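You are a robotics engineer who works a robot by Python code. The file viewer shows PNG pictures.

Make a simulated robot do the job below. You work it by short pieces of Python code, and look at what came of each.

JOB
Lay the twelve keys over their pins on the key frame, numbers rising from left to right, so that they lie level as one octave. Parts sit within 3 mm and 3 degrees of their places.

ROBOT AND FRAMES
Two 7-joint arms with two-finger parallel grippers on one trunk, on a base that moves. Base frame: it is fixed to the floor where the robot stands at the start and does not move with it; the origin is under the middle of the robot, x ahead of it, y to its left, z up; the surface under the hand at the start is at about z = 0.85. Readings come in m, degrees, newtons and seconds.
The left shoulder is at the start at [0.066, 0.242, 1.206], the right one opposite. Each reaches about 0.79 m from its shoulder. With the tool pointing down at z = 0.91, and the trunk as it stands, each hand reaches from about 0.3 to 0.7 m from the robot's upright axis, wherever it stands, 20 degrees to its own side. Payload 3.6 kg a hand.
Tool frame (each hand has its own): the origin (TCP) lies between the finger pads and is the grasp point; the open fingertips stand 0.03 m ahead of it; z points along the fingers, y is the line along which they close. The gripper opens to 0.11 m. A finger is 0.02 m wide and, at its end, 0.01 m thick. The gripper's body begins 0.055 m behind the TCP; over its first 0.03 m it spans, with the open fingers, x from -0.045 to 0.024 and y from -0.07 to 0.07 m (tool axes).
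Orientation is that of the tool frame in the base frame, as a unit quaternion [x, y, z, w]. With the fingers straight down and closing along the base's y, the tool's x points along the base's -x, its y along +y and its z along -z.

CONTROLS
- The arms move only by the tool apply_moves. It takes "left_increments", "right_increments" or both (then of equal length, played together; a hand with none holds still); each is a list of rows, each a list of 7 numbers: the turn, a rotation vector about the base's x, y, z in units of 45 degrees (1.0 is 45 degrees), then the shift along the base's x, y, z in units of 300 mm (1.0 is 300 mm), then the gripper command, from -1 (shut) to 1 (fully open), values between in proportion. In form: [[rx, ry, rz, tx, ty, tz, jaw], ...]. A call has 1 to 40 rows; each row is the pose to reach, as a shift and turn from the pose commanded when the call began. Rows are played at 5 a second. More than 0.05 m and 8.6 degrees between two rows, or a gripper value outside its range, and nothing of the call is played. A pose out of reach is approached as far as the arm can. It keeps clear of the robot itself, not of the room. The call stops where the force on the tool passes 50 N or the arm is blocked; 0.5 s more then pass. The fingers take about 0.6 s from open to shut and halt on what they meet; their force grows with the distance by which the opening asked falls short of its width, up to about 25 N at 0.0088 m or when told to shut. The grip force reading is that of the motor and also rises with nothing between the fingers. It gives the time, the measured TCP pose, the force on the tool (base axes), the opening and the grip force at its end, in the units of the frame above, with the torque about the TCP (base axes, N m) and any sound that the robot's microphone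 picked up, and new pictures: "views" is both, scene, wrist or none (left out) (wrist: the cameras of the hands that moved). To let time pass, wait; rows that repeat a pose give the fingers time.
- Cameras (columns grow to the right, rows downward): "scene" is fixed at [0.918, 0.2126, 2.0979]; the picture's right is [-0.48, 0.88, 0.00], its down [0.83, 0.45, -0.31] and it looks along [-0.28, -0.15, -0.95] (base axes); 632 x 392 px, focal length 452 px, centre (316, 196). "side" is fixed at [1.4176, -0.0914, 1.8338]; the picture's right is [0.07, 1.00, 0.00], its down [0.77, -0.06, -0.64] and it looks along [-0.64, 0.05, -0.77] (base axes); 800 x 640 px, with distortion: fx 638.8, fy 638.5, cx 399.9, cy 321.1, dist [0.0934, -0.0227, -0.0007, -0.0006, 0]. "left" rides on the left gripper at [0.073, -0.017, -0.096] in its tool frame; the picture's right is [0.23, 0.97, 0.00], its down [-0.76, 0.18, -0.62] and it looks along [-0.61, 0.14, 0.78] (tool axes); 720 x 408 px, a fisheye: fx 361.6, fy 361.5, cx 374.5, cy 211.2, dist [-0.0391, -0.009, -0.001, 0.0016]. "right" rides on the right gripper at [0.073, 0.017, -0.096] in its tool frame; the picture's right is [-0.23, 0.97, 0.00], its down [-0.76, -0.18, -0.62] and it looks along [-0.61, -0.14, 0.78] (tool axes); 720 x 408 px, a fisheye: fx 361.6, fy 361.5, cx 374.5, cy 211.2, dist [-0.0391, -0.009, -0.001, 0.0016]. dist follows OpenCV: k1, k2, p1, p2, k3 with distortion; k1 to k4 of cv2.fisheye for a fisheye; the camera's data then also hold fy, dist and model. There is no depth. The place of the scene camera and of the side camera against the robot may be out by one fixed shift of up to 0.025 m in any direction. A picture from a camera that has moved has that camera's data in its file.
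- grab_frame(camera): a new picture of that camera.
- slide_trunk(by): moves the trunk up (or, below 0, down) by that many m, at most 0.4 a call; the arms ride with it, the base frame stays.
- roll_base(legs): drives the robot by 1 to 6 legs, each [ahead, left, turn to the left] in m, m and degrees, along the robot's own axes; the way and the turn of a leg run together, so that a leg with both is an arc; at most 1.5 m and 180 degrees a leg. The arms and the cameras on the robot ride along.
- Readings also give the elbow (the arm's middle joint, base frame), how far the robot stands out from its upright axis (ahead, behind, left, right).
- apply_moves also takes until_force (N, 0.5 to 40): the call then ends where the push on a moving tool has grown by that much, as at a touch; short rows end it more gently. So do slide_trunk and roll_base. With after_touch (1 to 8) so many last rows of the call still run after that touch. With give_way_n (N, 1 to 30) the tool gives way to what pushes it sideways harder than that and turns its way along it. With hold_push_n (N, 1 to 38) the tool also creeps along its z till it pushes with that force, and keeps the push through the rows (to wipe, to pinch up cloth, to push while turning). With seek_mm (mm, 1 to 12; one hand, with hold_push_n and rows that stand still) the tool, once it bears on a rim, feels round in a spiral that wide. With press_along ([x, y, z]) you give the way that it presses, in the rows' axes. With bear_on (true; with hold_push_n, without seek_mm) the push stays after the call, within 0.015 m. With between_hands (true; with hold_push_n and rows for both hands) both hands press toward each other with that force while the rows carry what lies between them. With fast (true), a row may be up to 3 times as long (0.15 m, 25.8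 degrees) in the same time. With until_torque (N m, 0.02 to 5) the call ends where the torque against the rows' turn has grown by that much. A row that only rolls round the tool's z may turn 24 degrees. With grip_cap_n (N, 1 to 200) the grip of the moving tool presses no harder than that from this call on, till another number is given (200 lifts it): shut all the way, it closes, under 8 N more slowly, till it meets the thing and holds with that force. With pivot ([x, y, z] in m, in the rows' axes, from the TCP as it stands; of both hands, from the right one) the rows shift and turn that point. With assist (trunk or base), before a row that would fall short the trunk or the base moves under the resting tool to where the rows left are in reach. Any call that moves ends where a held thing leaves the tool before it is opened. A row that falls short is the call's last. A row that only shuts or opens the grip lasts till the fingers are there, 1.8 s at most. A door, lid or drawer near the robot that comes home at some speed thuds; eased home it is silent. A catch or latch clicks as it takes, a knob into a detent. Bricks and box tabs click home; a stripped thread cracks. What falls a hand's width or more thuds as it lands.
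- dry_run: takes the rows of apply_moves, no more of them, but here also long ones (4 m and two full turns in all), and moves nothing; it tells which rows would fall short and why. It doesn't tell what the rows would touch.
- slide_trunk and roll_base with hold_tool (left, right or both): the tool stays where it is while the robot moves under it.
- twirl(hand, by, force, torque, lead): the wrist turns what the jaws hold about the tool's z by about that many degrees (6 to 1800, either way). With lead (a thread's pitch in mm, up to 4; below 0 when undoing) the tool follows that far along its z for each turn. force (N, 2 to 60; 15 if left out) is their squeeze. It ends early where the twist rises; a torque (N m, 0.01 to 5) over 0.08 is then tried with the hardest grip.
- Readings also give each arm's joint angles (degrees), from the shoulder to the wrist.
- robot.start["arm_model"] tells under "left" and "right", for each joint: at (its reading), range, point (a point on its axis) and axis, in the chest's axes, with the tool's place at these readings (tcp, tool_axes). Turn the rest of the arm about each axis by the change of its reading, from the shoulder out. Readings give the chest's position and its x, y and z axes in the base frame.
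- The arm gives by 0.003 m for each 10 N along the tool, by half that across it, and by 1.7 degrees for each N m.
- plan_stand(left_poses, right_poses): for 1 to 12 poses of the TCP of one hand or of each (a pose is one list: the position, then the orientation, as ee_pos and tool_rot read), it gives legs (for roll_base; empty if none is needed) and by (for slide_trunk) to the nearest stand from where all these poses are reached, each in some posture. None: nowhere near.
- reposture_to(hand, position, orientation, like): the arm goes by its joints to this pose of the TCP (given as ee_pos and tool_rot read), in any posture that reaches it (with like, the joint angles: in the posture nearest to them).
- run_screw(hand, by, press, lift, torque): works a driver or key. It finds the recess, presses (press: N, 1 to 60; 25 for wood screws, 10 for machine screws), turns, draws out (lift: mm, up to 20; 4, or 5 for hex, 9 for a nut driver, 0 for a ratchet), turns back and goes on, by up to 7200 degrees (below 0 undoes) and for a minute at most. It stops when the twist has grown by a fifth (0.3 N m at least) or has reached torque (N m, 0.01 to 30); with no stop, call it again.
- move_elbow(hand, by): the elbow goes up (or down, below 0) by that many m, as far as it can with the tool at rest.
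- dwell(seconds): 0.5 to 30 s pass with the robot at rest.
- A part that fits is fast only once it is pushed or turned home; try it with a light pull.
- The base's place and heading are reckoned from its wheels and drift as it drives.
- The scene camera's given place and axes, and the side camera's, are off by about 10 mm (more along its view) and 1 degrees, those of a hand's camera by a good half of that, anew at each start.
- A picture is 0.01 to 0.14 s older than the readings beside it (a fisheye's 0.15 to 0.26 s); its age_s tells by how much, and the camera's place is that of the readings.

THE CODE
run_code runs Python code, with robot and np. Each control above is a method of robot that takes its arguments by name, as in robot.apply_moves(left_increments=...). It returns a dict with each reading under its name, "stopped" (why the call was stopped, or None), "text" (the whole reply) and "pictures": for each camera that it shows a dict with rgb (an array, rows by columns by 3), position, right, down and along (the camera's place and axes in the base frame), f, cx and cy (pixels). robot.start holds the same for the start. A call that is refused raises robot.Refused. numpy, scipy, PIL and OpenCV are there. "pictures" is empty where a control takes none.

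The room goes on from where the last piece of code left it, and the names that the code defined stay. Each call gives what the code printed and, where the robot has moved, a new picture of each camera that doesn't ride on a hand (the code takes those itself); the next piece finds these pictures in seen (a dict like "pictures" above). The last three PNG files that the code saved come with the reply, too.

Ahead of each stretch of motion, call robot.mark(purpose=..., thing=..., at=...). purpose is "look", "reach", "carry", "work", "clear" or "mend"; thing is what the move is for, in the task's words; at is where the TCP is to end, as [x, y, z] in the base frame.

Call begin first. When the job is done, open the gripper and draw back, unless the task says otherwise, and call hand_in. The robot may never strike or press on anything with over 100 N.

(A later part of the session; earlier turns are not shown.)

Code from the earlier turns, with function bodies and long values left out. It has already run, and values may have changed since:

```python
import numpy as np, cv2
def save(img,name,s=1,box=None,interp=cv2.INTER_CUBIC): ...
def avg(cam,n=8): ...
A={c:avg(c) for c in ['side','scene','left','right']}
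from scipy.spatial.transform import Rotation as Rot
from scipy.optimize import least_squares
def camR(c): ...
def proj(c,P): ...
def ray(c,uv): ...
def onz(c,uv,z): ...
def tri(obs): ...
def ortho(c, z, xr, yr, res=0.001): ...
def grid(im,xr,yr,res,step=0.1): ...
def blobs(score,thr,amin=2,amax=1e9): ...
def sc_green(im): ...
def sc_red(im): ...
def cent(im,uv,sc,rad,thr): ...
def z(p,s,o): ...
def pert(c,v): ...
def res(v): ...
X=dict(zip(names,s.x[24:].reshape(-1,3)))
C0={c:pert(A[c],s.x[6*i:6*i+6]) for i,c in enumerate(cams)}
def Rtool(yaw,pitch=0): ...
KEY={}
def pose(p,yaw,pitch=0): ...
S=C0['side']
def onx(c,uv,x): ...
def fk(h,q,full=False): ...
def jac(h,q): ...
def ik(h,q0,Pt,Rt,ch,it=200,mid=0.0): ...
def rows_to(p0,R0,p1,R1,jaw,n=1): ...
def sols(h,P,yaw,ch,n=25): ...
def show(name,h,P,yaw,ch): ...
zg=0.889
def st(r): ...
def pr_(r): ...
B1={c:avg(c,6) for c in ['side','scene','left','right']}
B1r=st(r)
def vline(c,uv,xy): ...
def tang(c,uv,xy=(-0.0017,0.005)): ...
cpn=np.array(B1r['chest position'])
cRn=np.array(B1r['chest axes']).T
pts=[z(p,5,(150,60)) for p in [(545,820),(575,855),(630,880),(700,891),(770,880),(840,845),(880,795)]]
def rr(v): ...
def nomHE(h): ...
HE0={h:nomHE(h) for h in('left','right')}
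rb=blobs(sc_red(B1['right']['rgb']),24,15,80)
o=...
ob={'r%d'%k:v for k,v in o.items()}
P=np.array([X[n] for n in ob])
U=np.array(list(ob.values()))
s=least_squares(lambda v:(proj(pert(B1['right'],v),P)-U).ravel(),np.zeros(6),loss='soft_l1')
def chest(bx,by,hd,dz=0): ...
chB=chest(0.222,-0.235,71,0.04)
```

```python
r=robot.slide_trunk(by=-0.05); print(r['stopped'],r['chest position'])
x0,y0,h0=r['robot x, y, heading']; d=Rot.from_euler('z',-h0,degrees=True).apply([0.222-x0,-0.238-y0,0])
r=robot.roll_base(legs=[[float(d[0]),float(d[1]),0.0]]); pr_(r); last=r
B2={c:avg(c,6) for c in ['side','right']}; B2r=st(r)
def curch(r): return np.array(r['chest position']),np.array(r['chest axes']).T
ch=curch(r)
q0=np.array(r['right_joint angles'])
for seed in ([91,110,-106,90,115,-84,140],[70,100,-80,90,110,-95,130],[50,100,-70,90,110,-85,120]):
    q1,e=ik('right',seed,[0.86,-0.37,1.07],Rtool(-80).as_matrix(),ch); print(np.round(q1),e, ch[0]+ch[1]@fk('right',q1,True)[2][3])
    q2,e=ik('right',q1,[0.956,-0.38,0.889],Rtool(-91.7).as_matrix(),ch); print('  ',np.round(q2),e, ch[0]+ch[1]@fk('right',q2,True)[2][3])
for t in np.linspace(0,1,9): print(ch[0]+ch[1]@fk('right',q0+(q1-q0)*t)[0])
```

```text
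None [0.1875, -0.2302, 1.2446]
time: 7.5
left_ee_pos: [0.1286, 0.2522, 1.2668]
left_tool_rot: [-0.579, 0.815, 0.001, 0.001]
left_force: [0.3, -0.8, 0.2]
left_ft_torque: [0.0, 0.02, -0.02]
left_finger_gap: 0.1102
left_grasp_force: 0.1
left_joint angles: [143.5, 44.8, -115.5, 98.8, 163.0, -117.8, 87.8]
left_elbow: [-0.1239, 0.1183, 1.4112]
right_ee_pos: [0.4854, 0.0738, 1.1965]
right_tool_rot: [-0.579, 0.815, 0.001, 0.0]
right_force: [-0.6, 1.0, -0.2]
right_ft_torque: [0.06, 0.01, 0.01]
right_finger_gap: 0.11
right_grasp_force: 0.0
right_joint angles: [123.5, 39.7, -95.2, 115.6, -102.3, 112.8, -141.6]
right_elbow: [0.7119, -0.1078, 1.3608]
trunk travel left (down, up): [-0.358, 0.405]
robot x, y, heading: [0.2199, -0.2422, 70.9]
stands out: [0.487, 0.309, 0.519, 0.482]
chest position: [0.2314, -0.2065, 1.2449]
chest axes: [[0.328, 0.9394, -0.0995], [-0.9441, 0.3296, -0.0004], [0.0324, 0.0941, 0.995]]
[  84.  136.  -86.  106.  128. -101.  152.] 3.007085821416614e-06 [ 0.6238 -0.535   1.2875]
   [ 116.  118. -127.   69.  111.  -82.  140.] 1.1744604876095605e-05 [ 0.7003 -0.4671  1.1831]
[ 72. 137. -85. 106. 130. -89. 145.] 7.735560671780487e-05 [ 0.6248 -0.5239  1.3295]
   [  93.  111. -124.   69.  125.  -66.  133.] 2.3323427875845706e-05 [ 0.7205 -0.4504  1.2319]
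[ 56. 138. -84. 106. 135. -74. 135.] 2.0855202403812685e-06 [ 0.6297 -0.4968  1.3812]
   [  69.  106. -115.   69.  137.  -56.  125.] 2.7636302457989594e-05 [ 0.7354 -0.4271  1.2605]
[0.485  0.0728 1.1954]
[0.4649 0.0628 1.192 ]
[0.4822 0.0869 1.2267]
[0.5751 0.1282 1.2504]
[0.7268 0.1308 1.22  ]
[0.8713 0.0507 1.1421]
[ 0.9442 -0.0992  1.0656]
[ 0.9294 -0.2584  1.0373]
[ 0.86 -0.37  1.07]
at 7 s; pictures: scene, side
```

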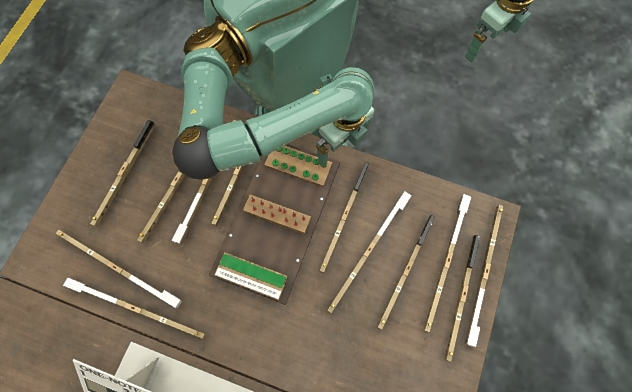

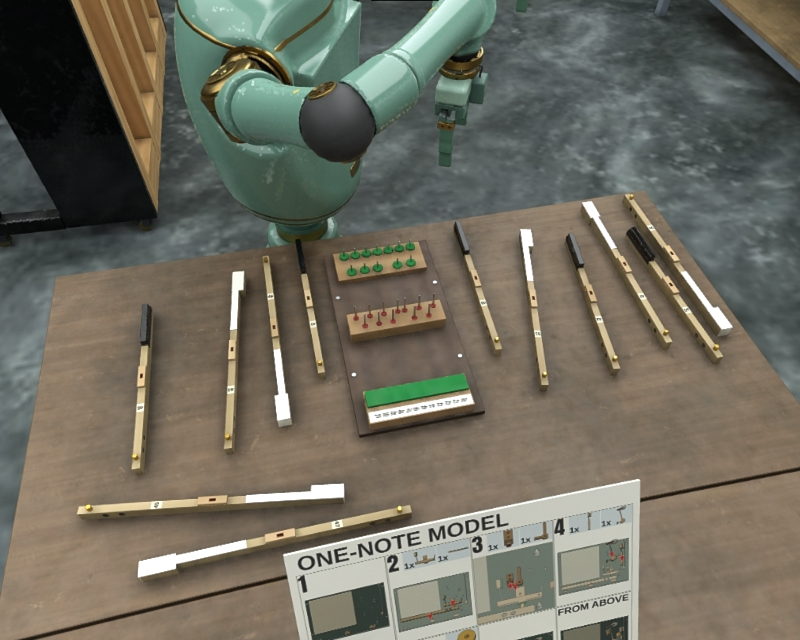

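```python
for tgt,yw in [([0.60,-0.06,1.05],8),([0.56,-0.03,1.06],15)]:
  for seed in ([91,82,-109,134,98,-88,143],[110,70,-120,130,100,-80,135]):
    q1,e=ik('right',seed,tgt,Rtool(yw).as_matrix(),ch); print(np.round(q1),e, ch[0]+ch[1]@fk('right',q1,True)[2][3])
    print(np.round([ch[0]+ch[1]@fk('right',q0+(q1-q0)*t)[0] for t in np.linspace(0,1,7)],2).tolist())
save(B2['right']['rgb'],'a.png',2)
```

```text
[ 109.   79. -104.  143.  123. -105.  159.] 7.3054064131223554e-06 [ 0.7785 -0.2873  1.2552]
[[0.49, 0.07, 1.2], [0.4, 0.05, 1.21], [0.36, 0.07, 1.27], [0.41, 0.14, 1.3], [0.51, 0.16, 1.23], [0.58, 0.09, 1.11], [0.6, -0.06, 1.05]]
[ 125.   78. -122.  143.  122. -100.  157.] 8.935889072806519e-05 [ 0.7774 -0.2864  1.2732]
[[0.49, 0.07, 1.2], [0.41, 0.05, 1.2], [0.37, 0.07, 1.26], [0.41, 0.13, 1.29], [0.51, 0.16, 1.23], [0.58, 0.09, 1.11], [0.6, -0.06, 1.05]]
[ 110.   67. -104.  141.  125. -103.  161.] 3.311454890991619e-05 [ 0.7747 -0.2228  1.2723]
[[0.49, 0.07, 1.2], [0.39, 0.05, 1.21], [0.34, 0.06, 1.27], [0.37, 0.13, 1.31], [0.45, 0.17, 1.24], [0.52, 0.11, 1.12], [0.56, -0.03, 1.06]]
[ 125.   65. -121.  141.  123.  -93.  156.] 8.62446220765969e-05 [ 0.7692 -0.2216  1.3076]
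[[0.49, 0.07, 1.2], [0.4, 0.04, 1.2], [0.35, 0.06, 1.26], [0.37, 0.12, 1.29], [0.45, 0.16, 1.23], [0.52, 0.11, 1.12], [0.56, -0.03, 1.06]]
at 7 s; pictures: a.png
```

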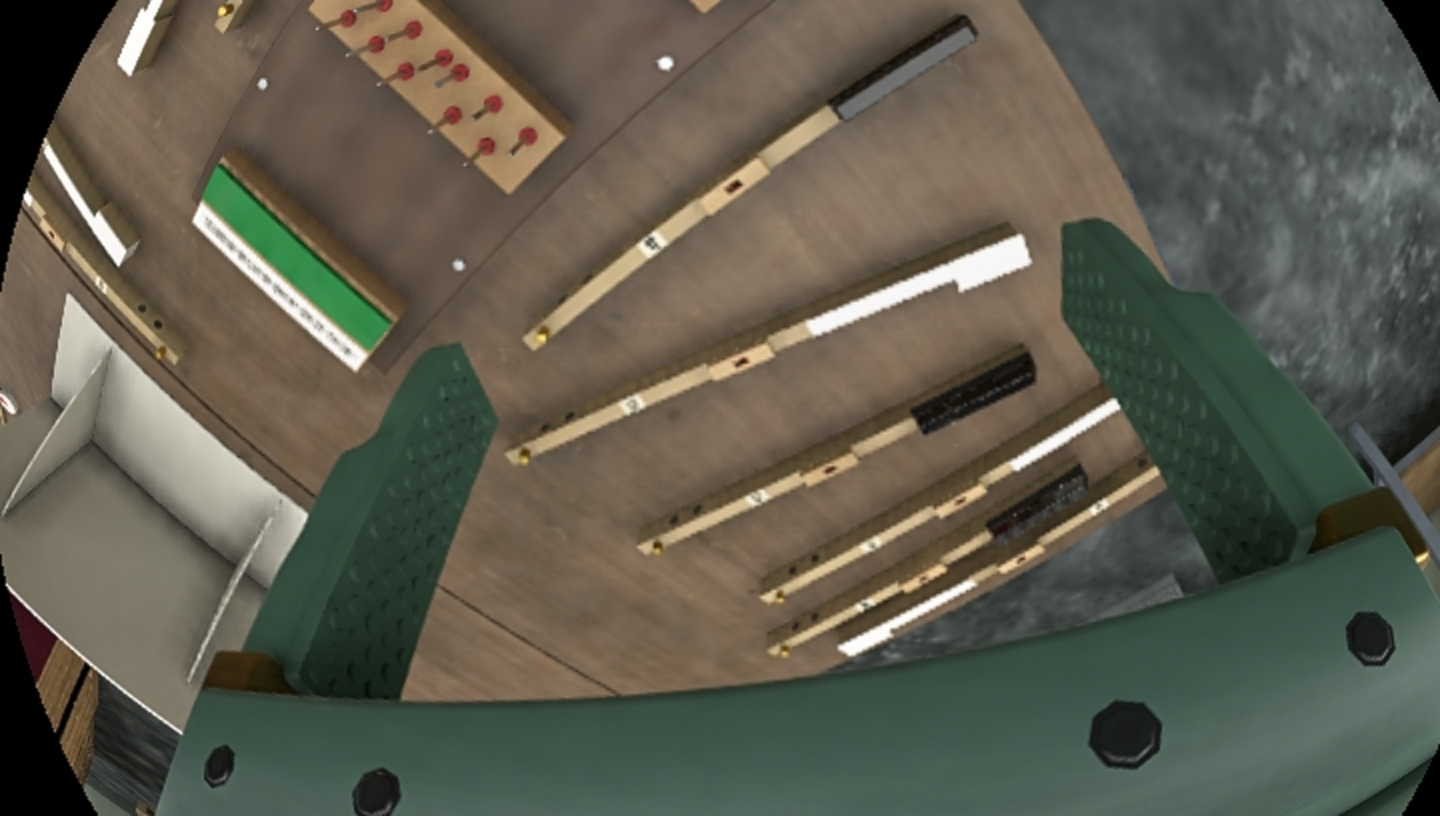

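```python
tgt=[0.635,-0.065,1.04]
q1,e=ik('right',[91,82,-109,134,98,-88,143],tgt,Rtool(8).as_matrix(),ch); print(np.round(q1),e)
try:
    r=robot.reposture_to(hand='right',position=tgt,orientation=list(map(float,Rtool(8).as_quat())),like=list(map(float,q1))); pr_(r); last=r
    B3={c:avg(c,6) for c in ['side','right']}; B3r=st(r)
    save(B3['right']['rgb'],'a.png',2)
    print({k:v for k,v in B3['right'].items() if k!='rgb'})
except robot.Refused as ex: print(ex)
```

```text
[ 106.   85. -104.  139.  121. -105.  150.] 5.823438011117881e-05
time: 12.7
left_ee_pos: [0.1307, 0.2529, 1.266]
left_tool_rot: [-0.579, 0.815, 0.001, 0.0]
left_force: [0.1, -0.4, 0.5]
left_ft_torque: [0.03, 0.02, 0.0]
left_finger_gap: 0.1102
left_grasp_force: 0.0
left_joint angles: [143.2, 44.9, -115.4, 98.9, 162.7, -117.5, 87.7]
left_elbow: [-0.124, 0.1207, 1.4129]
right_ee_pos: [0.6341, -0.0645, 1.0387]
right_tool_rot: [-0.07, 0.998, 0.001, -0.001]
right_force: [0.4, -0.3, 0.1]
right_ft_torque: [-0.01, 0.01, 0.01]
right_finger_gap: 0.11
right_grasp_force: 0.0
right_joint angles: [103.2, 85.4, -101.4, 139.4, 120.7, -105.2, 149.9]
right_elbow: [0.7772, -0.3177, 1.2465]
trunk travel left (down, up): [-0.358, 0.405]
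robot x, y, heading: [0.2199, -0.2422, 70.9]
stands out: [0.489, 0.309, 0.519, 0.616]
chest position: [0.2323, -0.2057, 1.2467]
chest axes: [[0.328, 0.9394, -0.0994], [-0.9441, 0.3297, 0.0001], [0.0329, 0.0938, 0.9951]]
{'position': array([ 0.5616, -0.0574,  1.1353]), 'right': array([0.0882, 0.9961, 0.0014]), 'down': array([ 0.7813, -0.07  ,  0.6203]), 'along': array([ 0.618 , -0.0536, -0.7844]), 'f': 361.6, 'cx': 374.5, 'cy': 211.2, 'fy': 361.5, 'dist': array([-0.0391, -0.009 , -0.001 ,  0.0016]), 'model': 'fisheye', 'age_s': 0.161, 'sd': np.float64(3.7043942024111183)}
at 13 s; pictures: scene, side, a.png
```

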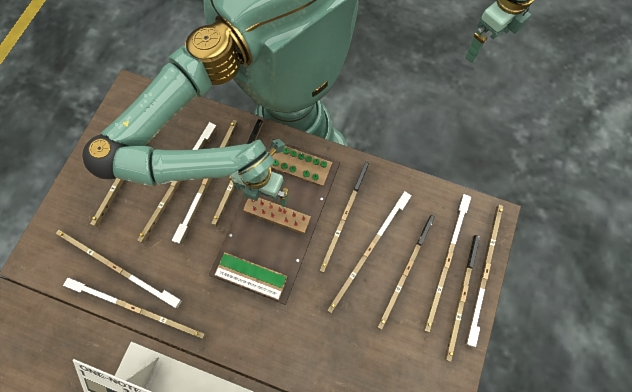

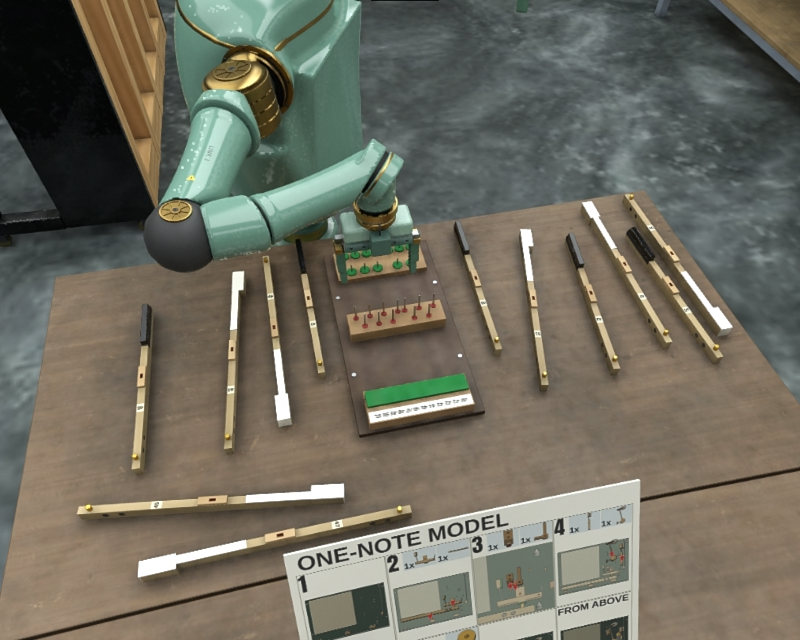

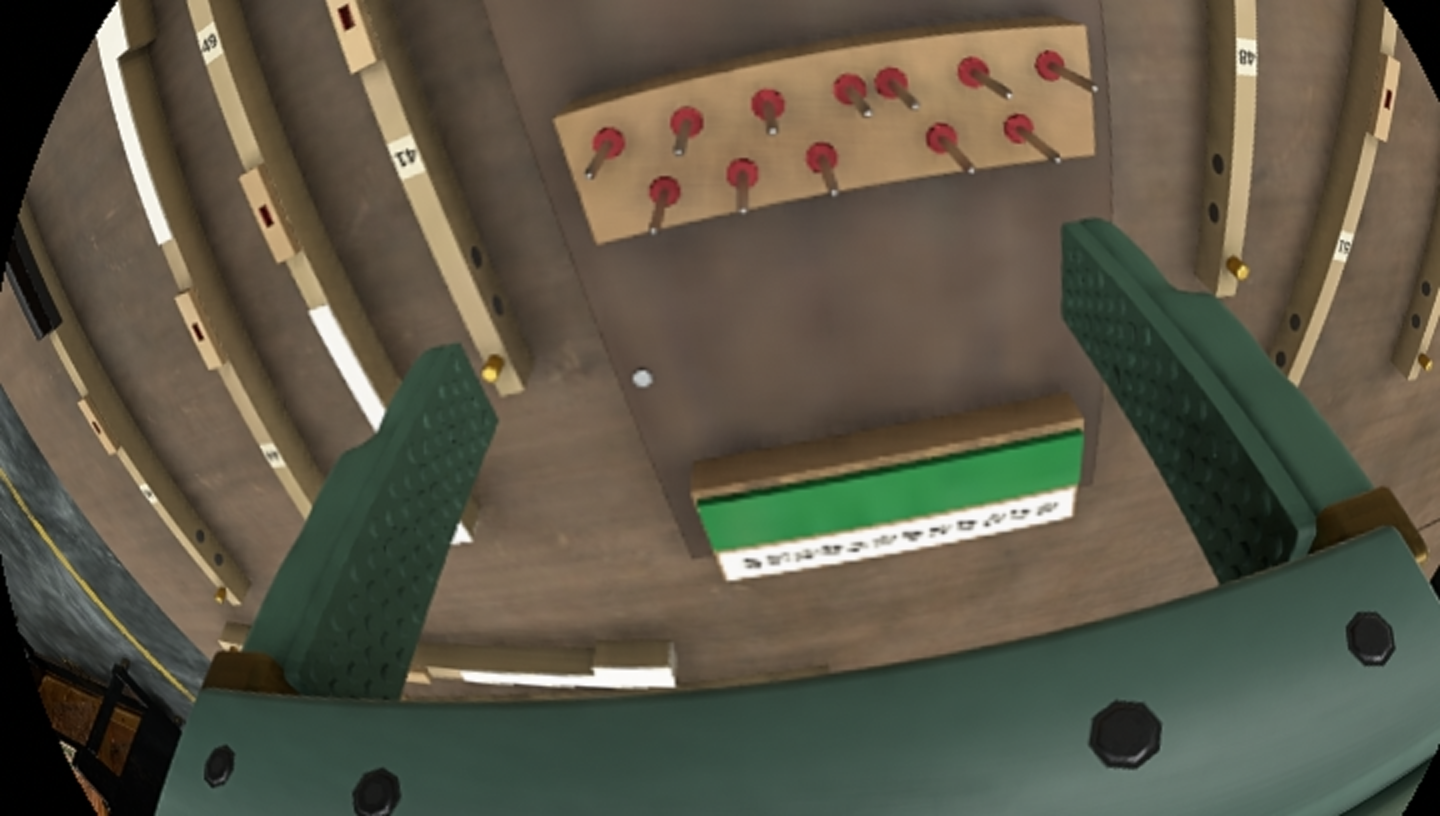

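```python
Rc=C0['right']
fyaw=np.radians(7.9); Rf=Rot.from_euler('z',fyaw).as_matrix()
org=(X['r40']+X['r51'])/2
def f_(P): return np.round((Rf.T@(P-org))*1000,1)
sz=lambda p:z(p,6,(310,220)); rz=lambda p:z(p,5,(340,10))
for n,a,b in [('front rail FR',(138,206),(194,399)),('front rail FL',(652,130),(1001,171)),('front rail BR',(171,368),(317,699)),('front rail BL',(703,282),(1056,480)),
 ('bal FR',(219,572),(444,1059)),('bal BR',(246,690),(490,1192)),('felt FR',(330,1029),(587,1458)),('felt FL',(926,921),(1108,1304)),('felt BR',(350,1119),(604,1514)),('felt BL',(952,1008),(1104,1368)),
 ('strip BR',(361,1222),(617,1550)),('strip BL',(990,1101),(1103,1400)),('plate FR',(83,212),(88,354)),('plate FL',(695,120),(1040,88)),
 ('tip bal 46',(497,537),(812,1161)),('tip bal 47',(443,490),(749,1115)),('tip bal 50',(329,566),(607,1226)),('tip fr 49',(267,170),(434,431)),('tip fr 40',(603,118),(975,285)),('tip fr 46',(405,250),(673,574))]:
    print(n,f_(tri([(S,sz(a)),(Rc,rz(b))])))
print('plate back',f_(onz(S,sz((296,1289)),0.8735)),f_(onz(S,sz((1050,1146)),0.8735)))
for n in ['g40','g41','g51','r41','w0','w1','w2','w3']: print(n,f_(X[n]))
def kc(k,P):
    yw=np.radians(KEY[k][1]); return np.round(Rot.from_euler('z',-yw).apply(P-X['s%d'%k])*1000,1)
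sc_=lambda p:z(p,4,(60,230)); rc_=lambda p:z(p,5,(200,40))
for n,k,a,b in [('head FL',44,(737,164),(192,573)),('head FR',44,(690,168),(111,601)),('head BL',44,(734,239),(276,744)),('ivory end L',44,(707,399),(402,1032)),('btn FR',44,(676,440),(405,1108)),('btn BR',44,(672,519),(472,1211)),
 ('tail L',49,(811,104),(251,383)),('tail R',49,(835,103),(297,362)),('cap',49,(824,122),(296,454)),('blk btn FL',41,(1001,238),(790,688)),('blk btn BR',41,(986,309),(811,839)),('blk tail R',41,(1032,572),(1015,1204)),('blk top FR',41,(942,38),(476,181)),('blk top BR',41,(962,160),(657,530))]:
    print(n,k,kc(k,tri([(S,sc_(a)),(Rc,rc_(b))])))
for n,p in [('45 head',(1136,1014)),('45 head',(1136,1068)),('45 sh',(1004,1021)),('45 sh',(1004,1044)),('iv',(744,1061)),('iv',(744,1092)),('tail',(74,1107)),('tail',(68,1135))]: print(n,kc(45,onz(S,sc_(p),0.884)))
save(B3['right']['rgb'],'a.png',5,(270,0,560,130),cv2.INTER_LANCZOS4)
save(B3['right']['rgb'],'b.png',6,(30,0,280,210),cv2.INTER_LANCZOS4)
```

```text
front rail FR [-191.4  -90.7  -14.1]
front rail FL [-191.2   91.9  -14.9]
front rail BR [-114.4  -90.5  -14.9]
front rail BL [-115.1   92.   -14.6]
bal FR [-13.  -90.4  -2.3]
bal BR [ 36.1 -90.3  -1.4]
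felt FR [163.8 -87.9  -0.4]
felt FL [164.7  90.    0.7]
felt BR [195.4 -88.    1.2]
felt BL [196.6  88.7   2.6]
strip BR [226.1 -89.3  -3.3]
strip BL [225.2  91.9  -3.7]
plate FR [-205.  -109.2  -26.5]
plate FL [-204.7  111.   -26.7]
tip bal 46 [21.6 -7.8 34.4]
tip bal 47 [ -0.3 -20.8  34.6]
tip bal 50 [ 22.7 -61.   35. ]
tip fr 49 [-176.6  -46.6    8.5]
tip fr 40 [-176.3   70.7    9.4]
tip fr 46 [-130.2   -7.7    7.7]
plate back [ 230.6 -110.2  -25.1] [231.  110.1 -25.1]
g40 [-176.3   70.4  -10.9]
g41 [-130.4   61.1  -10.9]
g51 [-176.   -69.6  -10.8]
r41 [21.8 61.3 -0.1]
w0 [-79.2  99.8 -23.9]
w1 [-79.2 -98.7 -24. ]
w2 [109.   99.5 -24. ]
w3 [108.6 -98.7 -24.1]
head FL 44 [-198.8   16.9   -4.5]
head FR 44 [-198.9   -6.7   -4.3]
head BL 44 [-147.7   16.1   -4.3]
ivory end L 44 [-48.1   5.8  -4.8]
btn FR 44 [-22.4  -5.9  -1.6]
btn BR 44 [23.7 -5.2 -0.5]
tail L 49 [197.3   5.4  -5.2]
tail R 49 [196.9  -6.5  -6.4]
cap 49 [178.6   0.7  -0.3]
blk btn FL 41 [-21.3   6.2  -0.5]
blk btn BR 41 [22.1 -6.6 -1.5]
blk tail R 41 [176.8  -4.8  -5.9]
blk top FR 41 [-161.4   -4.8    6.1]
blk top BR 41 [-73.1  -4.9   4.4]
45 head [-199.6  -17.6   -4.6]
45 head [-199.8    4.6   -4.6]
45 sh [-147.9  -17.3   -4.6]
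45 sh [-148.4   -7.8   -4.6]
iv [-48.7  -6.4  -4.6]
iv [-50.1   6.1  -4.6]
tail [198.6  -3.8  -4.6]
tail [197.8   7.1  -4.6]
at 13 s; pictures: a.png, b.png
```

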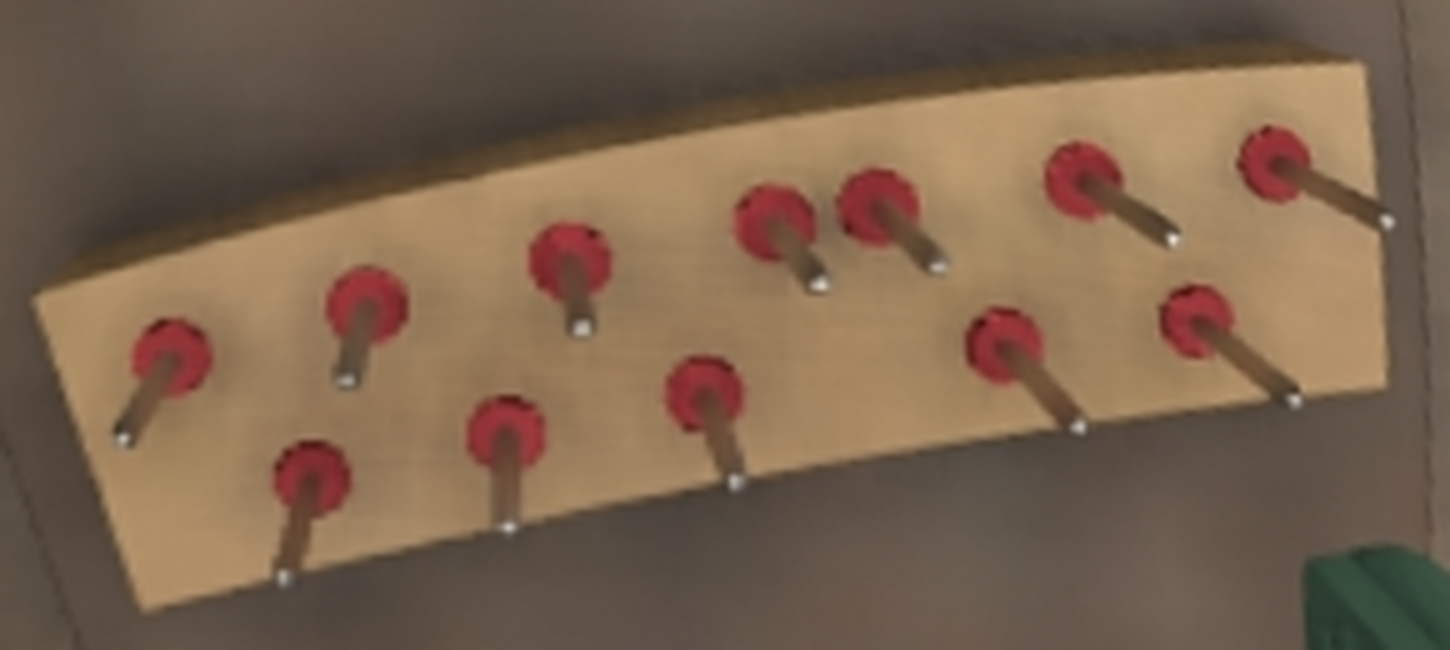

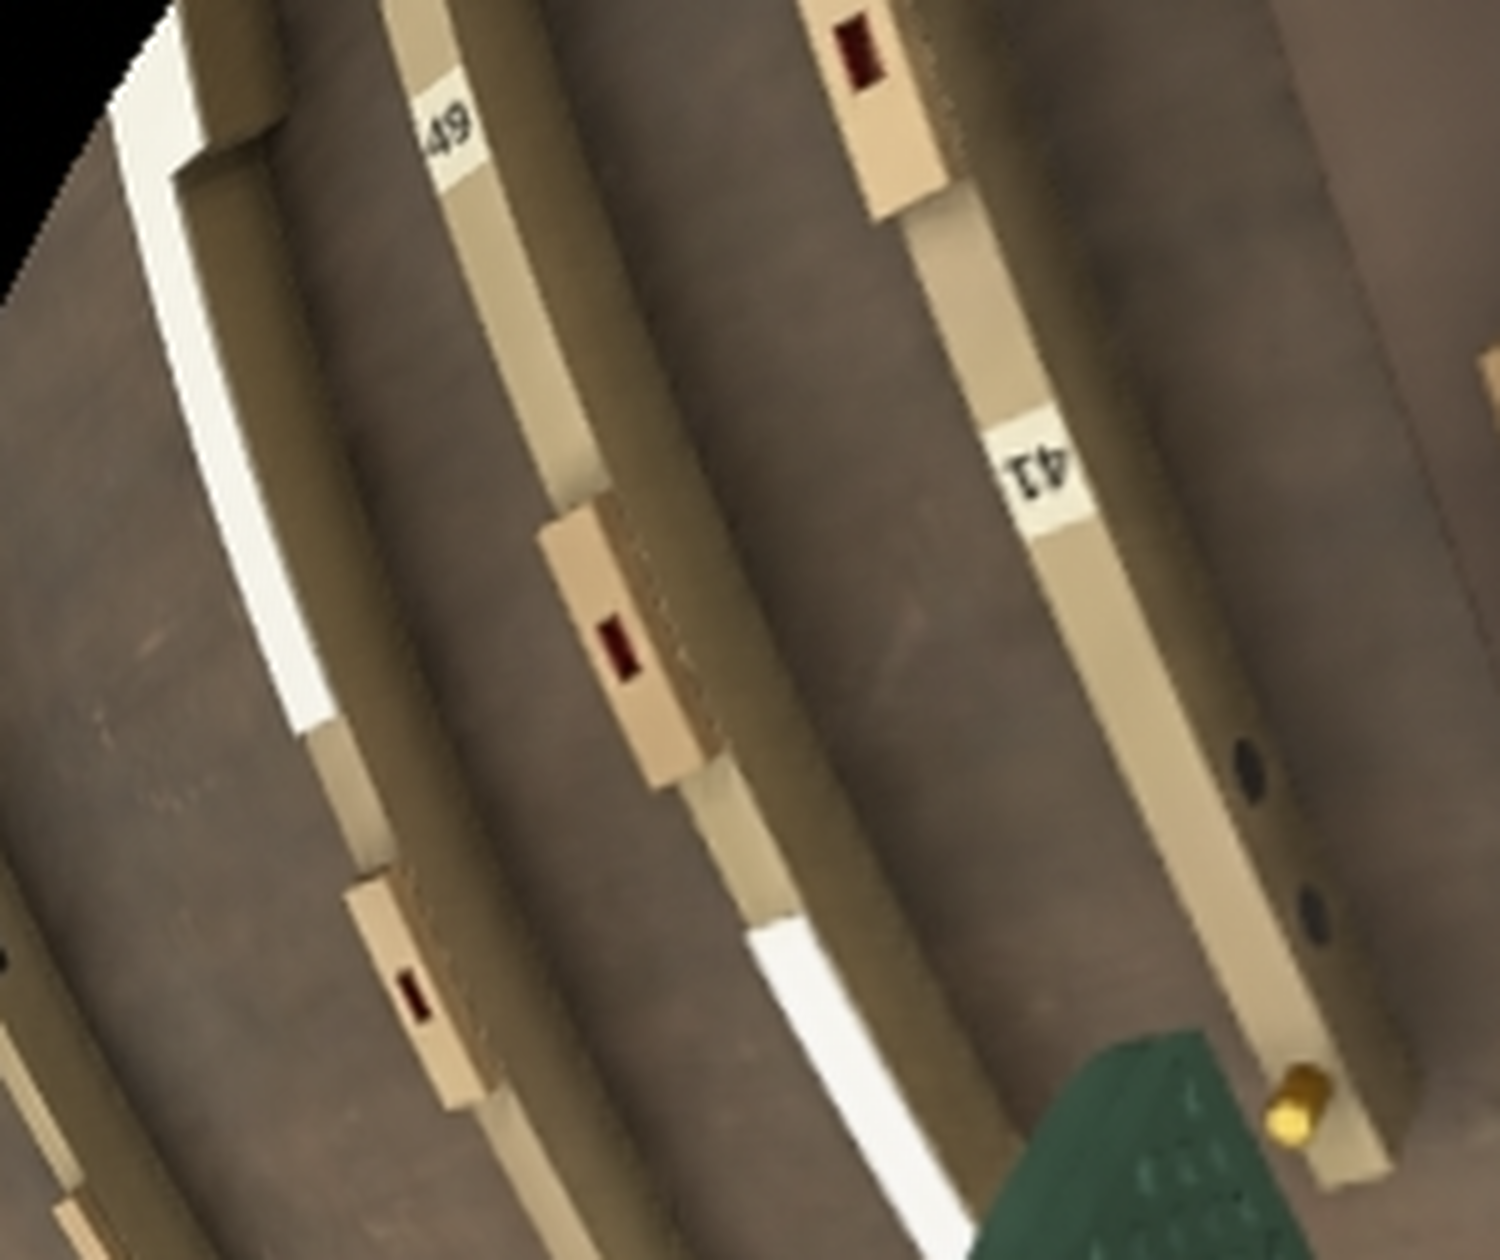

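```python
src=r'''
import numpy as np, cv2
from scipy import ndimage as ndi
from scipy.spatial.transform import Rotation as Rot
WH=[40,42,44,45,47,49,51]; BL=[41,43,46,48,50]
def vstick(k,p):
    i=k-40
    return 3.5*p-(i+.5)*0.6*p if i<5 else 0.5*p-(i-5+.5)*4*p/7
def vfront(k,p): return (3-WH.index(k))*p if k in WH else vstick(k,p)
def seg(a,b,n,inw,ch,out,m=0.1):
    t=np.linspace(m,1-m,n)[:,None]; a=np.array(a,float);b=np.array(b,float)
    d=(b-a)/np.linalg.norm(b-a)
    out.append((a+(b-a)*t,np.tile(d,(n,1)),np.tile(np.array(inw,float),(n,1)),np.full(n,ch)))
def rect(u0,u1,v0,v1,w,nu,nv,ch,out,sides='FBRL',m=0.1):
    if 'F' in sides: seg((u0,v0,w),(u0,v1,w),nv,(1,0,0),ch,out,0.25 if nv<5 else m)
    if 'B' in sides: seg((u1,v0,w),(u1,v1,w),nv,(-1,0,0),ch,out,0.25 if nv<5 else m)
    if 'R' in sides: seg((u0,v0,w),(u1,v0,w),nu,(0,1,0),ch,out,0.25 if nu<5 else m)
    if 'L' in sides: seg((u0,v1,w),(u1,v1,w),nu,(0,-1,0),ch,out,0.25 if nu<5 else m)
def circ(u,v,w,r,n,ch,out):
    a=np.arange(n)*2*np.pi/n; c=np.stack([np.cos(a),np.sin(a),0*a],1)
    out.append((np.array([u,v,w])+r*c,np.stack([-np.sin(a),np.cos(a),0*a],1),-c,np.full(n,ch)))
def cat(out): return [np.concatenate([o[i] for o in out]) for i in range(4)]
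# channels: 0 bright inside, 1 dark inside, 2 green inside, 3 red inside, 4 dark ridge, 5 blue-bright inside
def pin_xy(D,k):
    p=D['p']; return ((0 if k in WH else D['ub']),vstick(k,p)),((D['ugw'] if k in WH else D['ugb']),vfront(k,p))
def frame_edges(D):
    o=[]
    rect(D['fr0'],D['fr1'],-D['rw'],D['rw'],D['frw'],10,24,0,o,m=0.04)
    rect(D['br0'],D['br1'],-D['rw'],D['rw'],D['brw'],10,40,0,o,m=0.04)
    rect(D['fe0'],D['fe1'],-D['few'],D['few'],D['fez'],8,30,2,o,'BRL',m=0.06)
    seg((D['fe0'],-D['few'],D['fez']),(D['fe0'],D['few'],D['fez']),30,(1,0,0),6,o,0.04)
    rect(D['st0'],D['st1'],-D['stw'],D['stw'],D['stz'],6,30,5,o,'BRL',m=0.06)
    for k in range(40,52):
        b,f=pin_xy(D,k)
        circ(b[0],b[1],0,D['rr'],16,3,o); circ(f[0],f[1],D['wg'],D['rg'],16,2,o)
        seg((b[0],b[1],8),(b[0],b[1],31),6,(0,0,0),4,o,0)
    for u in (D['sc0'],D['sc1']):
        for s in(1,-1): circ(u,s*D['scv'],D['scz'],D['scr'],8,5,o)
    return cat(o)
def frame_boxes(D):
    B=[(D['fr0'],D['fr1'],-D['rw'],D['rw'],-25,D['frw']),(D['br0'],D['br1'],-D['rw'],D['rw'],-25,D['brw']),(D['fe0']-1,D['st1'],-D['rw'],D['rw'],-25,D['stz']),(D['fe0'],D['fe1'],-D['few'],D['few'],-25,D['fez'])]
    for k in range(40,52):
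        b,f=pin_xy(D,k); r=2.2
        B.append((b[0]-r,b[0]+r,b[1]-r,b[1]+r,0,35.5)); B.append((f[0]-r,f[0]+r,f[1]-r,f[1]+r,D['wg'],9))
    return np.array(B)
def hw_(D,k): return D['hwC'] if k<45 else D['hwF']
def head_v(D,k):
    c=vfront(k,D['p'])-vstick(k,D['p']); return c-D['hh'],c+D['hh']
def key_edges(D,k):
    o=[];hw=hw_(D,k);H=D['H'];du=0 if k in WH else -D['ub'];bl=D['bl']
    rect(-bl,bl,-hw+D['bin'],hw-D['bin'],D['Hb'],12,4,0,o)
    rect(-D['sl'],D['sl'],-D['sw'],D['sw'],D['Hb'],4,2,1,o)
    rect(bl+3,D['lb0']+du-1,-hw,hw,H,10,0,0,o,'RL',0.03); rect(D['lb1']+du+1,D['tail']+du-26,-hw,hw,H,16,0,0,o,'RL',0.03)
    rect(D['lb0']+du,D['lb1']+du,-hw,hw,H,0,3,5,o,'FB')
    rect(D['tail']+du-12,D['tail']+du,-hw,hw,H,2,3,0,o,'BRL')
    if k in WH:
        v0,v1=head_v(D,k)
        rect(D['hd0'],D['hd1'],v0,v1,D['Hi'],8,5,5,o,'FRL',0.15); rect(D['hd1']+3,D['iv1'],-hw,hw,D['Hi'],14,3,5,o,'BRL',0.04)
        rect(D['iv1']+3,-bl-6,-hw,hw,H,5,0,0,o,'RL')
    else:
        rect(D['sh1']+12,-bl-6,-hw,hw,H,10,0,0,o,'RL',0.03)
    return cat(o)
def key_boxes(D,k):
    hw=hw_(D,k);du=0 if k in WH else -D['ub'];t=D['tail']+du
    B=[(D['hd1'] if k in WH else D['sh0'],t,-hw,hw,0,D['H']),(-D['bl'],D['bl'],-hw,hw,0,D['Hb']),(t-24,t-16,-4,4,D['H'],D['H']+12)]
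    if k in WH: B+=[(D['hd0'],D['hd1'],*head_v(D,k),0,D['Hi']),(D['hd1'],D['iv1'],-hw,hw,0,D['Hi'])]
    else: B.append((D['sh0'],D['sh1'],-hw,hw,0,D['H']+13))
    return np.array(B)
def hit(o,P,B,eps=1.2):
    # segments from o to P (mm, box frame); blocked more than eps before P
    d=P-o; L=np.linalg.norm(d,axis=1); d=d/L[:,None]; d=np.where(np.abs(d)<1e-9,1e-9,d)
    lo=B[:,[0,2,4]]+0.15;hi=B[:,[1,3,5]]-0.15
    t0=(lo[None]-o)/d[:,None];t1=(hi[None]-o)/d[:,None]
    tn=np.minimum(t0,t1).max(2);tf=np.maximum(t0,t1).min(2)
    return ((tn<tf)&(tf>0)&(tn<L[:,None]-eps)).any(1)
def chans(rgb):
    f=rgb.astype(np.float32); R,G,B=f[...,0],f[...,1],f[...,2]; Y=0.3*R+0.59*G+0.11*B
    return [Y,-Y,G-R,R-G-0.25*R,Y,B,G]
def measure(view,uv,nrm,ch,rng):
    C=view.setdefault('_ch',chans(view['pic']['rgb'])); s=np.arange(-rng-2,rng+2.01,0.25); n=len(uv)
    off=np.full(n,np.nan);wt=np.zeros(n); tg=np.stack([-nrm[:,1],nrm[:,0]],1)
    for c in np.unique(ch):
        I=np.where(ch==c)[0]; pr=0
        for a in(-0.8,0,0.8):
            q=uv[I,None]+nrm[I,None]*s[None,:,None]+a*tg[I,None]
            pr=pr+cv2.remap(C[c],q[...,0].astype(np.float32),q[...,1].astype(np.float32),cv2.INTER_CUBIC)/3
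        g=ndi.gaussian_filter1d(pr,5.0,axis=1,order=2,mode='nearest')*40 if c==4 else ndi.gaussian_filter1d(pr,2.4,axis=1,order=1,mode='nearest')*4
        sc=g*np.exp(-0.5*(s/(rng*1.2))**2)[None]; sc[:,np.abs(s)>rng]=-1e9
        pk=np.zeros_like(g,bool); pk[:,1:-1]=(g[:,1:-1]>=g[:,:-2])&(g[:,1:-1]>g[:,2:]); sc[~pk]=-1e9
        j=sc.argmax(1);ar=np.arange(len(I)); j=np.clip(j,1,len(s)-2)
        a,b,d=g[ar,j-1],g[ar,j],g[ar,j+1]; de=0.5*(a-d)/np.minimum(a-2*b+d,-1e-6)
        ok=(sc[ar,j]>0)&(b>4)
        off[I]=np.where(ok,s[j]+0.25*de,np.nan); wt[I]=np.where(ok,np.clip(b/15,0,1),0)
    return off,wt
'''
open('edge.py','w').write(src); exec(src)
D=dict(p=23.5,ub=22,ugw=-177.5,ugb=-131.5,wg=-11,rg=10,rr=5,fr0=-192.5,fr1=-115.5,rw=92,frw=-14.5,br0=-13,br1=36,brw=-1.5,fe0=165.5,fe1=197,few=89.5,fez=0,st0=205,st1=227,stw=91,stz=-3.3,sc0=-80,sc1=109.6,scv=100,scz=-24,scr=4,
 hwC=6.3,hwF=6.0,hh=11.2,H=24,Hb=29.6,Hi=25.2,bl=22.5,bin=0,sl=5,sw=2.3,lb0=77,lb1=93,tail=200,hd0=-200,hd1=-149,iv1=-49,sh0=-170,sh1=-74)
print(len(frame_edges(D)[0]),len(key_edges(D,45)[0]))
```

```text
774 171
at 13 s; pictures: none, as the robot has not moved
```

```python
src2=r'''
def T_(R,t):
    T=np.eye(4);T[:3,:3]=R;T[:3,3]=t;return T
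def rv(v):
    v=np.radians(np.asarray(v,float)); return cv2.Rodrigues(v)[0]
def T6(v): return T_(rv(v[3:6]),np.asarray(v[:3],float)*1e-3)     # mm, deg
def Tz(x,y,z,yaw): return T_(rv([0,0,yaw]),np.array([x,y,z])*1e-3)
def inv(T): return T_(T[:3,:3].T,-T[:3,:3].T@T[:3,3])
def app(T,P): return P@T[:3,:3].T+T[:3,3]
def v6(T): return np.r_[T[:3,3]*1000,Rot.from_matrix(T[:3,:3]).as_rotvec(degrees=True)]
def projT(c,Tc,P):
    X=(P-Tc[:3,3])@Tc[:3,:3]
    fx=c['f'];fy=c.get('fy',fx); m=c.get('model')
    if m=='fisheye':
        r=np.hypot(X[:,0],X[:,1]); th=np.arctan2(r,X[:,2]); k=c['dist'];t2=th*th
        s=th*(1+t2*(k[0]+t2*(k[1]+t2*(k[2]+t2*k[3]))))/np.maximum(r,1e-12); x=X[:,0]*s;y=X[:,1]*s
    else:
        x=X[:,0]/X[:,2];y=X[:,1]/X[:,2]
        if m=='radial':
            k1,k2,p1,p2,k3=c['dist']; r2=x*x+y*y; g=1+k1*r2+k2*r2**2+k3*r2**3
            x,y=x*g+2*p1*x*y+p2*(r2+2*x*x), y*g+p1*(r2+2*y*y)+2*p2*x*y
    return np.stack([fx*x+c['cx'],fy*y+c['cy']],-1)
def odo(P,s):
    o=P['O'+s]; return Tz(o[0],o[1],0,o[2])
def camT(P,v):
    if v['cam'] in('side','scene'):
        c=P['C'+v['cam']]; T=v['T'].copy(); T[:3,:3]=rv(c[3:])@T[:3,:3]; T[:3,3]+=c[:3]*1e-3; return T
    return odo(P,v['stand'])@v['T']@T6(P['N'+v['id']])@T6(P['H'+v['cam']])
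def toolT(P,v):   # true tool pose in the world for a hand view
    return odo(P,v['stand'])@v['T']@T6(P['N'+v['id']])@inv(HEn[v['cam']])
def frameT(P): return Tz(*P['F'])
def seatT(P,k):
    b,_=pin_xy(getD(P),k); return frameT(P)@Tz(b[0],b[1],0,0)
RT0=np.diag([-1.,1,-1])
def objT(P,v,o):
    kind=v['objs'][o]
    if o=='F': return frameT(P)
    if kind[0]=='t': q=P[kind[1]]; return Tz(q[0],q[1],P['zt'][0],q[2])
    if kind[0]=='s': return seatT(P,o)@T6(P[kind[1]])
    if kind[0]=='h':
        hv=v if len(kind)<3 else VIEWS[kind[2]]
        return toolT(P,hv)@T_(RT0,np.zeros(3))@T6(P[kind[1]])
def getD(P): return dict(zip(DK,P['D']))
def model(Dd,o): return frame_edges(Dd) if o=='F' else key_edges(Dd,o)
def gboxes(gap,m=2.0):
    g=gap*500; B=[(-45,24+m,-75,75,-90,-55+m)]
    for s in(1,-1):
        for t,z0,z1 in((11,-5,30+m),(17,-45,-5),(24,-60,-42)):
            y=sorted([s*(g+0.2),s*(g+t+m)]); B.append((-10-m,10+m,y[0],y[1],z0,z1))
    return np.array(B)
def detect(P,v,rng):
    Dd=getD(P);Tc=camT(P,v);c=v['pic'];im=c['rgb'];Hh,Ww=im.shape[:2]
    if 'mask' not in v:
        f=cv2.GaussianBlur(im,(0,0),0.8).astype(float);R,G,B=f[...,0],f[...,1],f[...,2]
        m=(G-R>14)&((G-B)<0.66*(G-R))&(B>R); m=ndi.binary_opening(m,iterations=2)
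        if v['cam'] in('left','right'):
            Y,X_=np.mgrid[:Hh,:Ww]; m|=np.hypot(X_-c['cx'],Y-c['cy'])>350
        v['mask']=ndi.binary_dilation(m,iterations=3)
    Ts={o:objT(P,v,o) for o in v['objs']}; Bs={o:(frame_boxes(Dd) if o=='F' else key_boxes(Dd,o)) for o in v['objs']}
    v['meas']={}
    for o in v['objs']:
        if o in v.get('skip',()): continue
        p,t,inw,ch=model(Dd,o); W=app(Ts[o],p*1e-3); uv=projT(c,Tc,W)
        ok=(uv[:,0]>3)&(uv[:,0]<Ww-4)&(uv[:,1]>3)&(uv[:,1]<Hh-4)&(((W-Tc[:3,3])@Tc[:3,2])>0.02)
        ok[ok]&=~v['mask'][uv[ok,1].round().astype(int),uv[ok,0].round().astype(int)]
        if ok.sum()<3: continue
        tg=projT(c,Tc,app(Ts[o],(p+t*0.5)*1e-3))-uv; tg/=np.linalg.norm(tg,axis=1)[:,None]+1e-9
        n=np.stack([-tg[:,1],tg[:,0]],1); di=projT(c,Tc,app(Ts[o],(p+inw*0.5)*1e-3))-uv
        n*=np.where((n*di).sum(1)<0,-1,1)[:,None]
        pxmm=c['f']*1e-3/np.linalg.norm(W-Tc[:3,3],axis=1)
        if o!='F': ok&=~((ch==1)&(pxmm<0.9))
        else: ok&=~((ch==4)&(pxmm<0.6))
        I=np.where(ok)[0]
        for o2 in v['objs']:
            if len(I)==0: break
            Ti=inv(Ts[o2]); Bx=Bs[o2]; oc=app(Ti,Tc[:3,3])*1000; Wl=app(Ti,W[I])*1000
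            if o2!=o: Bx=Bx+np.array([-1,1,-1,1,0,1])*v.get('grow',0.9); h=hit(oc,Wl,Bx,3.0)
            else:
                h=hit(oc,Wl,Bx,1.5)
                if o=='F': h=np.where(ch[I]==4,hit(oc,Wl,Bx,12.0),h)
            I=I[~h]
        if v['cam'] in('left','right') and len(I):
            Ti=inv(toolT(P,v)); I=I[~hit(app(Ti,Tc[:3,3])*1000,app(Ti,W[I])*1000,gboxes(v['gap']),2.0)]
        if len(I)<3: continue
        off,wt=measure(v,uv[I],n[I],ch[I],rng); g=np.isfinite(off); I=I[g]
        if len(I)<3: continue
        v['meas'][o]=(I,uv[I]+n[I]*off[g,None],n[I],wt[g],ch[I])
_mc={}
def mpts(P,o):
    key=(o,P['D'].tobytes())
    if key not in _mc:
        if len(_mc)>3000: _mc.clear()
        _mc[key]=model(getD(P),o)[0]*1e-3
    return _mc[key]
def vres(P,v,raw=False):
    Tc=camT(P,v);out=[];eb=P['E'+v['cam']]
    for o,(I,uv,n,wt,ch) in v['meas'].items():
        e=((projT(v['pic'],Tc,app(objT(P,v,o),mpts(P,o)[I]))-uv)*n).sum(1)-eb[ch]
        out.append(e if raw else e*wt/SIGPX)
    return np.concatenate(out) if out else np.zeros(0)
def deps(v):
    d={'D','E'+v['cam'],'F','zt'}
    d|={'C'+v['cam']} if v['cam'] in('side','scene') else {'O'+v['stand'],'N'+v['id'],'H'+v['cam']}
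    for o,k in v['objs'].items():
        if o!='F':
            d.add(k[1])
            if len(k)>2: hv=VIEWS[k[2]]; d|={'O'+hv['stand'],'N'+hv['id']}
    return d
SIGPX=0.35
def solve(P,views,free,iters=3,extra=None,cov=False):
    free=[f for f in free if f in P]; ofs=np.cumsum([0]+[len(P[f]) for f in free]); N=ofs[-1]
    for it in range(iters):
        Hs=np.zeros((N,N));g=np.zeros(N)
        items=[(lambda P,v=v:vres(P,v),deps(v),True) for v in views]+[(fn,dp,False) for fn,dp in (extra or [])]
        for fn,dp,rob in items:
            r0=fn(P)
            if len(r0)==0: continue
            w=1/np.sqrt(1+(r0/1.2)**2) if rob else np.ones(len(r0)); cols=[];J=[]
            for f,o in zip(free,ofs):
                if f not in dp: continue
                for i in range(len(P[f])):
                    if PR[f][1][i]<1e-5: continue
                    Q=dict(P);Q[f]=P[f].copy();Q[f][i]+=0.01; J.append((fn(Q)-r0)*100*w);cols.append(o+i)
            if not cols: continue
            J=np.array(J); Hs[np.ix_(cols,cols)]+=J@J.T; g[cols]+=J@(r0*w)
        for f,o in zip(free,ofs):
            m,s=PR[f]; s=np.maximum(s,1e-5); ii=np.arange(o,o+len(m)); Hs[ii,ii]+=1/s**2; g[ii]+=(P[f]-m)/s**2
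        dx=-np.linalg.solve(Hs,g)
        for f,o in zip(free,ofs): P[f]=P[f]+dx[o:o+len(P[f])]
    if cov:
        sd=np.sqrt(np.diag(np.linalg.inv(Hs))); return {f:sd[o:o+len(P[f])] for f,o in zip(free,ofs)}
def setp(n,val,sig,mean=None):
    val=np.array(val,float);P[n]=val;PR[n]=(val.copy() if mean is None else np.array(mean,float),np.broadcast_to(np.array(sig,float),val.shape).copy())
def overlay(v,s=2,box=None,allp=True):
    im=v['pic']['rgb']; box=box or (0,0,im.shape[1],im.shape[0]); im=cv2.resize(im[box[1]:box[3],box[0]:box[2]],None,fx=s,fy=s,interpolation=cv2.INTER_CUBIC)
    Tc=camT(P,v);f=lambda q:tuple(np.round(((q-box[:2])+.5)*s-.5).astype(int))
    for o,(I,uv,n,wt,ch) in v['meas'].items():
        q=projT(v['pic'],Tc,app(objT(P,v,o),mpts(P,o)[I])); e=((q-uv)*n).sum(1)-P['E'+v['cam']][ch]
        for a,b in zip(q,e): cv2.circle(im,f(a),1,(0,255,255) if abs(b)<0.6 else (255,0,255),-1)
    return im
def stats(views):
    for v in views:
        e=vres(P,v,True); print(v['id'],v['cam'],len(e),'mad %.2f'%(np.median(np.abs(e))*1.48 if len(e) else 0),'in %.2f'%(np.mean(np.abs(e)<0.7) if len(e) else 0), np.round(P['N'+v['id']],2) if 'N'+v['id'] in P else '')
def addview(id,pic,cam,stand,gap=0.11,objs=None):
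    v=dict(id=id,pic=pic,cam=cam,stand=stand,gap=gap,objs=dict(objs or WORLD),T=T_(camR(pic),pic['position']))
    if cam in('left','right'): setp('N'+id,np.zeros(6),[.6,.6,.6,.12,.12,.12])
    VIEWS[id]=v; return v
'''
open('fit.py','w').write(src2); exec(src2)
HEn={}
for h,lst in (('left',[(A['left'],robot.start),(B1['left'],B1r)]),('right',[(A['right'],robot.start),(B1['right'],B1r),(B2['right'],B2r),(B3['right'],B3r)])):
    Ts=[inv(T_(Rot.from_quat(rd[h+'_tool_rot']).as_matrix(),rd[h+'_ee_pos']))@T_(camR(p),p['position']) for p,rd in lst]
    HEn[h]=T_(Rot.from_matrix([t[:3,:3] for t in Ts]).mean().as_matrix(),np.mean([t[:3,3] for t in Ts],0))
    for t in Ts: print(h,np.round(v6(t@inv(HEn[h])),2),t[:3,3])
P={};PR={};VIEWS={};DK=list(D)
setp('D',[D[k] for k in DK],[0.3 if k in('p','bin') else 2.0 for k in DK])
setp('F',[org[0]*1000,org[1]*1000,org[2]*1000,7.9],[30,30,30,3]); setp('zt',[859],20)
WORLD={'F':None}
for k in range(40,52):
    setp('K%d'%k,[X['s%d'%k][0]*1000,X['s%d'%k][1]*1000,KEY[k][1]],[30,30,5]); WORLD[k]=('t','K%d'%k)
for c in A: setp('E'+c,np.zeros(7),[.3,.3,.3,.3,1e-6,.3,.3])
for c in('side','scene'):
    setp('C'+c,np.r_[(C0[c]['position']-A[c]['position'])*1000,Rot.from_matrix(camR(C0[c])@camR(A[c]).T).as_rotvec(degrees=True)],[25,25,25,1.2,1.2,1.2],np.zeros(6))
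for c in('left','right'):
    setp('H'+c,v6(inv(T_(camR(A[c]),A[c]['position']))@T_(camR(C0[c]),C0[c]['position'])),[6,6,8,.6,.6,.6],np.zeros(6))
setp('O0',[0,0,0],[8,8,0.5]); setp('O1',[0,0,0],[2,2,0.2]); setp('OB',[0,0,0],1e-6)
for c in A: addview('0'+c,A[c],c,'0')
addview('1right',B1['right'],'right','1'); addview('1left',B1['left'],'left','1'); addview('2right',B2['right'],'right','B'); addview('3right',B3['right'],'right','B')
V=list(VIEWS.values())
# rough start for the later views: free their own pose
for v in V[4:]:
    PR['N'+v['id']]=(np.zeros(6),np.array([10,10,10,1,1,1.]))
    for rg in (7,5,3): detect(P,v,rg); solve(P,[v],['N'+v['id']],4)
for v in V[:4]: detect(P,v,2.5)
stats(V)
save(overlay(VIEWS['3right']),'a.png'); save(overlay(VIEWS['0side'],2,(0,170,800,620)),'b.png'); save(overlay(VIEWS['1right']),'c.png')
```

```text
left [-0.16 -1.48  0.19 -0.01 -0.05  0.01] [ 0.0747 -0.0186 -0.095 ]
left [ 0.16  1.48 -0.19  0.01  0.05 -0.01] [ 0.0749 -0.0156 -0.0955]
right [0.23 0.17 0.97 0.05 0.11 0.06] [ 0.0715  0.0179 -0.0941]
right [-0.26  0.43 -0.26  0.08 -0.08  0.02] [ 0.0713  0.0182 -0.0951]
right [ 0.55 -0.51  0.73 -0.08 -0.02 -0.02] [ 0.072   0.0169 -0.0943]
right [-0.51 -0.09 -1.44 -0.05 -0.01 -0.06] [ 0.071   0.0174 -0.0964]
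0side side 2327 mad 0.24 in 0.93 
0scene scene 2347 mad 0.26 in 0.96 
0left left 1580 mad 0.47 in 0.87 [0. 0. 0. 0. 0. 0.]
0right right 1157 mad 0.44 in 0.84 [0. 0. 0. 0. 0. 0.]
1right right 1324 mad 0.29 in 0.94 [ 4.55  2.36  0.69  0.17 -0.44  0.23]
1left left 469 mad 0.36 in 0.97 [ 1.14  4.61  4.84 -0.15 -0.77  0.59]
2right right 1047 mad 0.29 in 0.90 [ 5.1   3.61  2.29  0.25 -0.47  0.14]
3right right 987 mad 0.40 in 0.79 [-3.22 -0.04 -2.34 -0.12  0.02  0.28]
at 13 s; pictures: a.png, b.png, c.png
```

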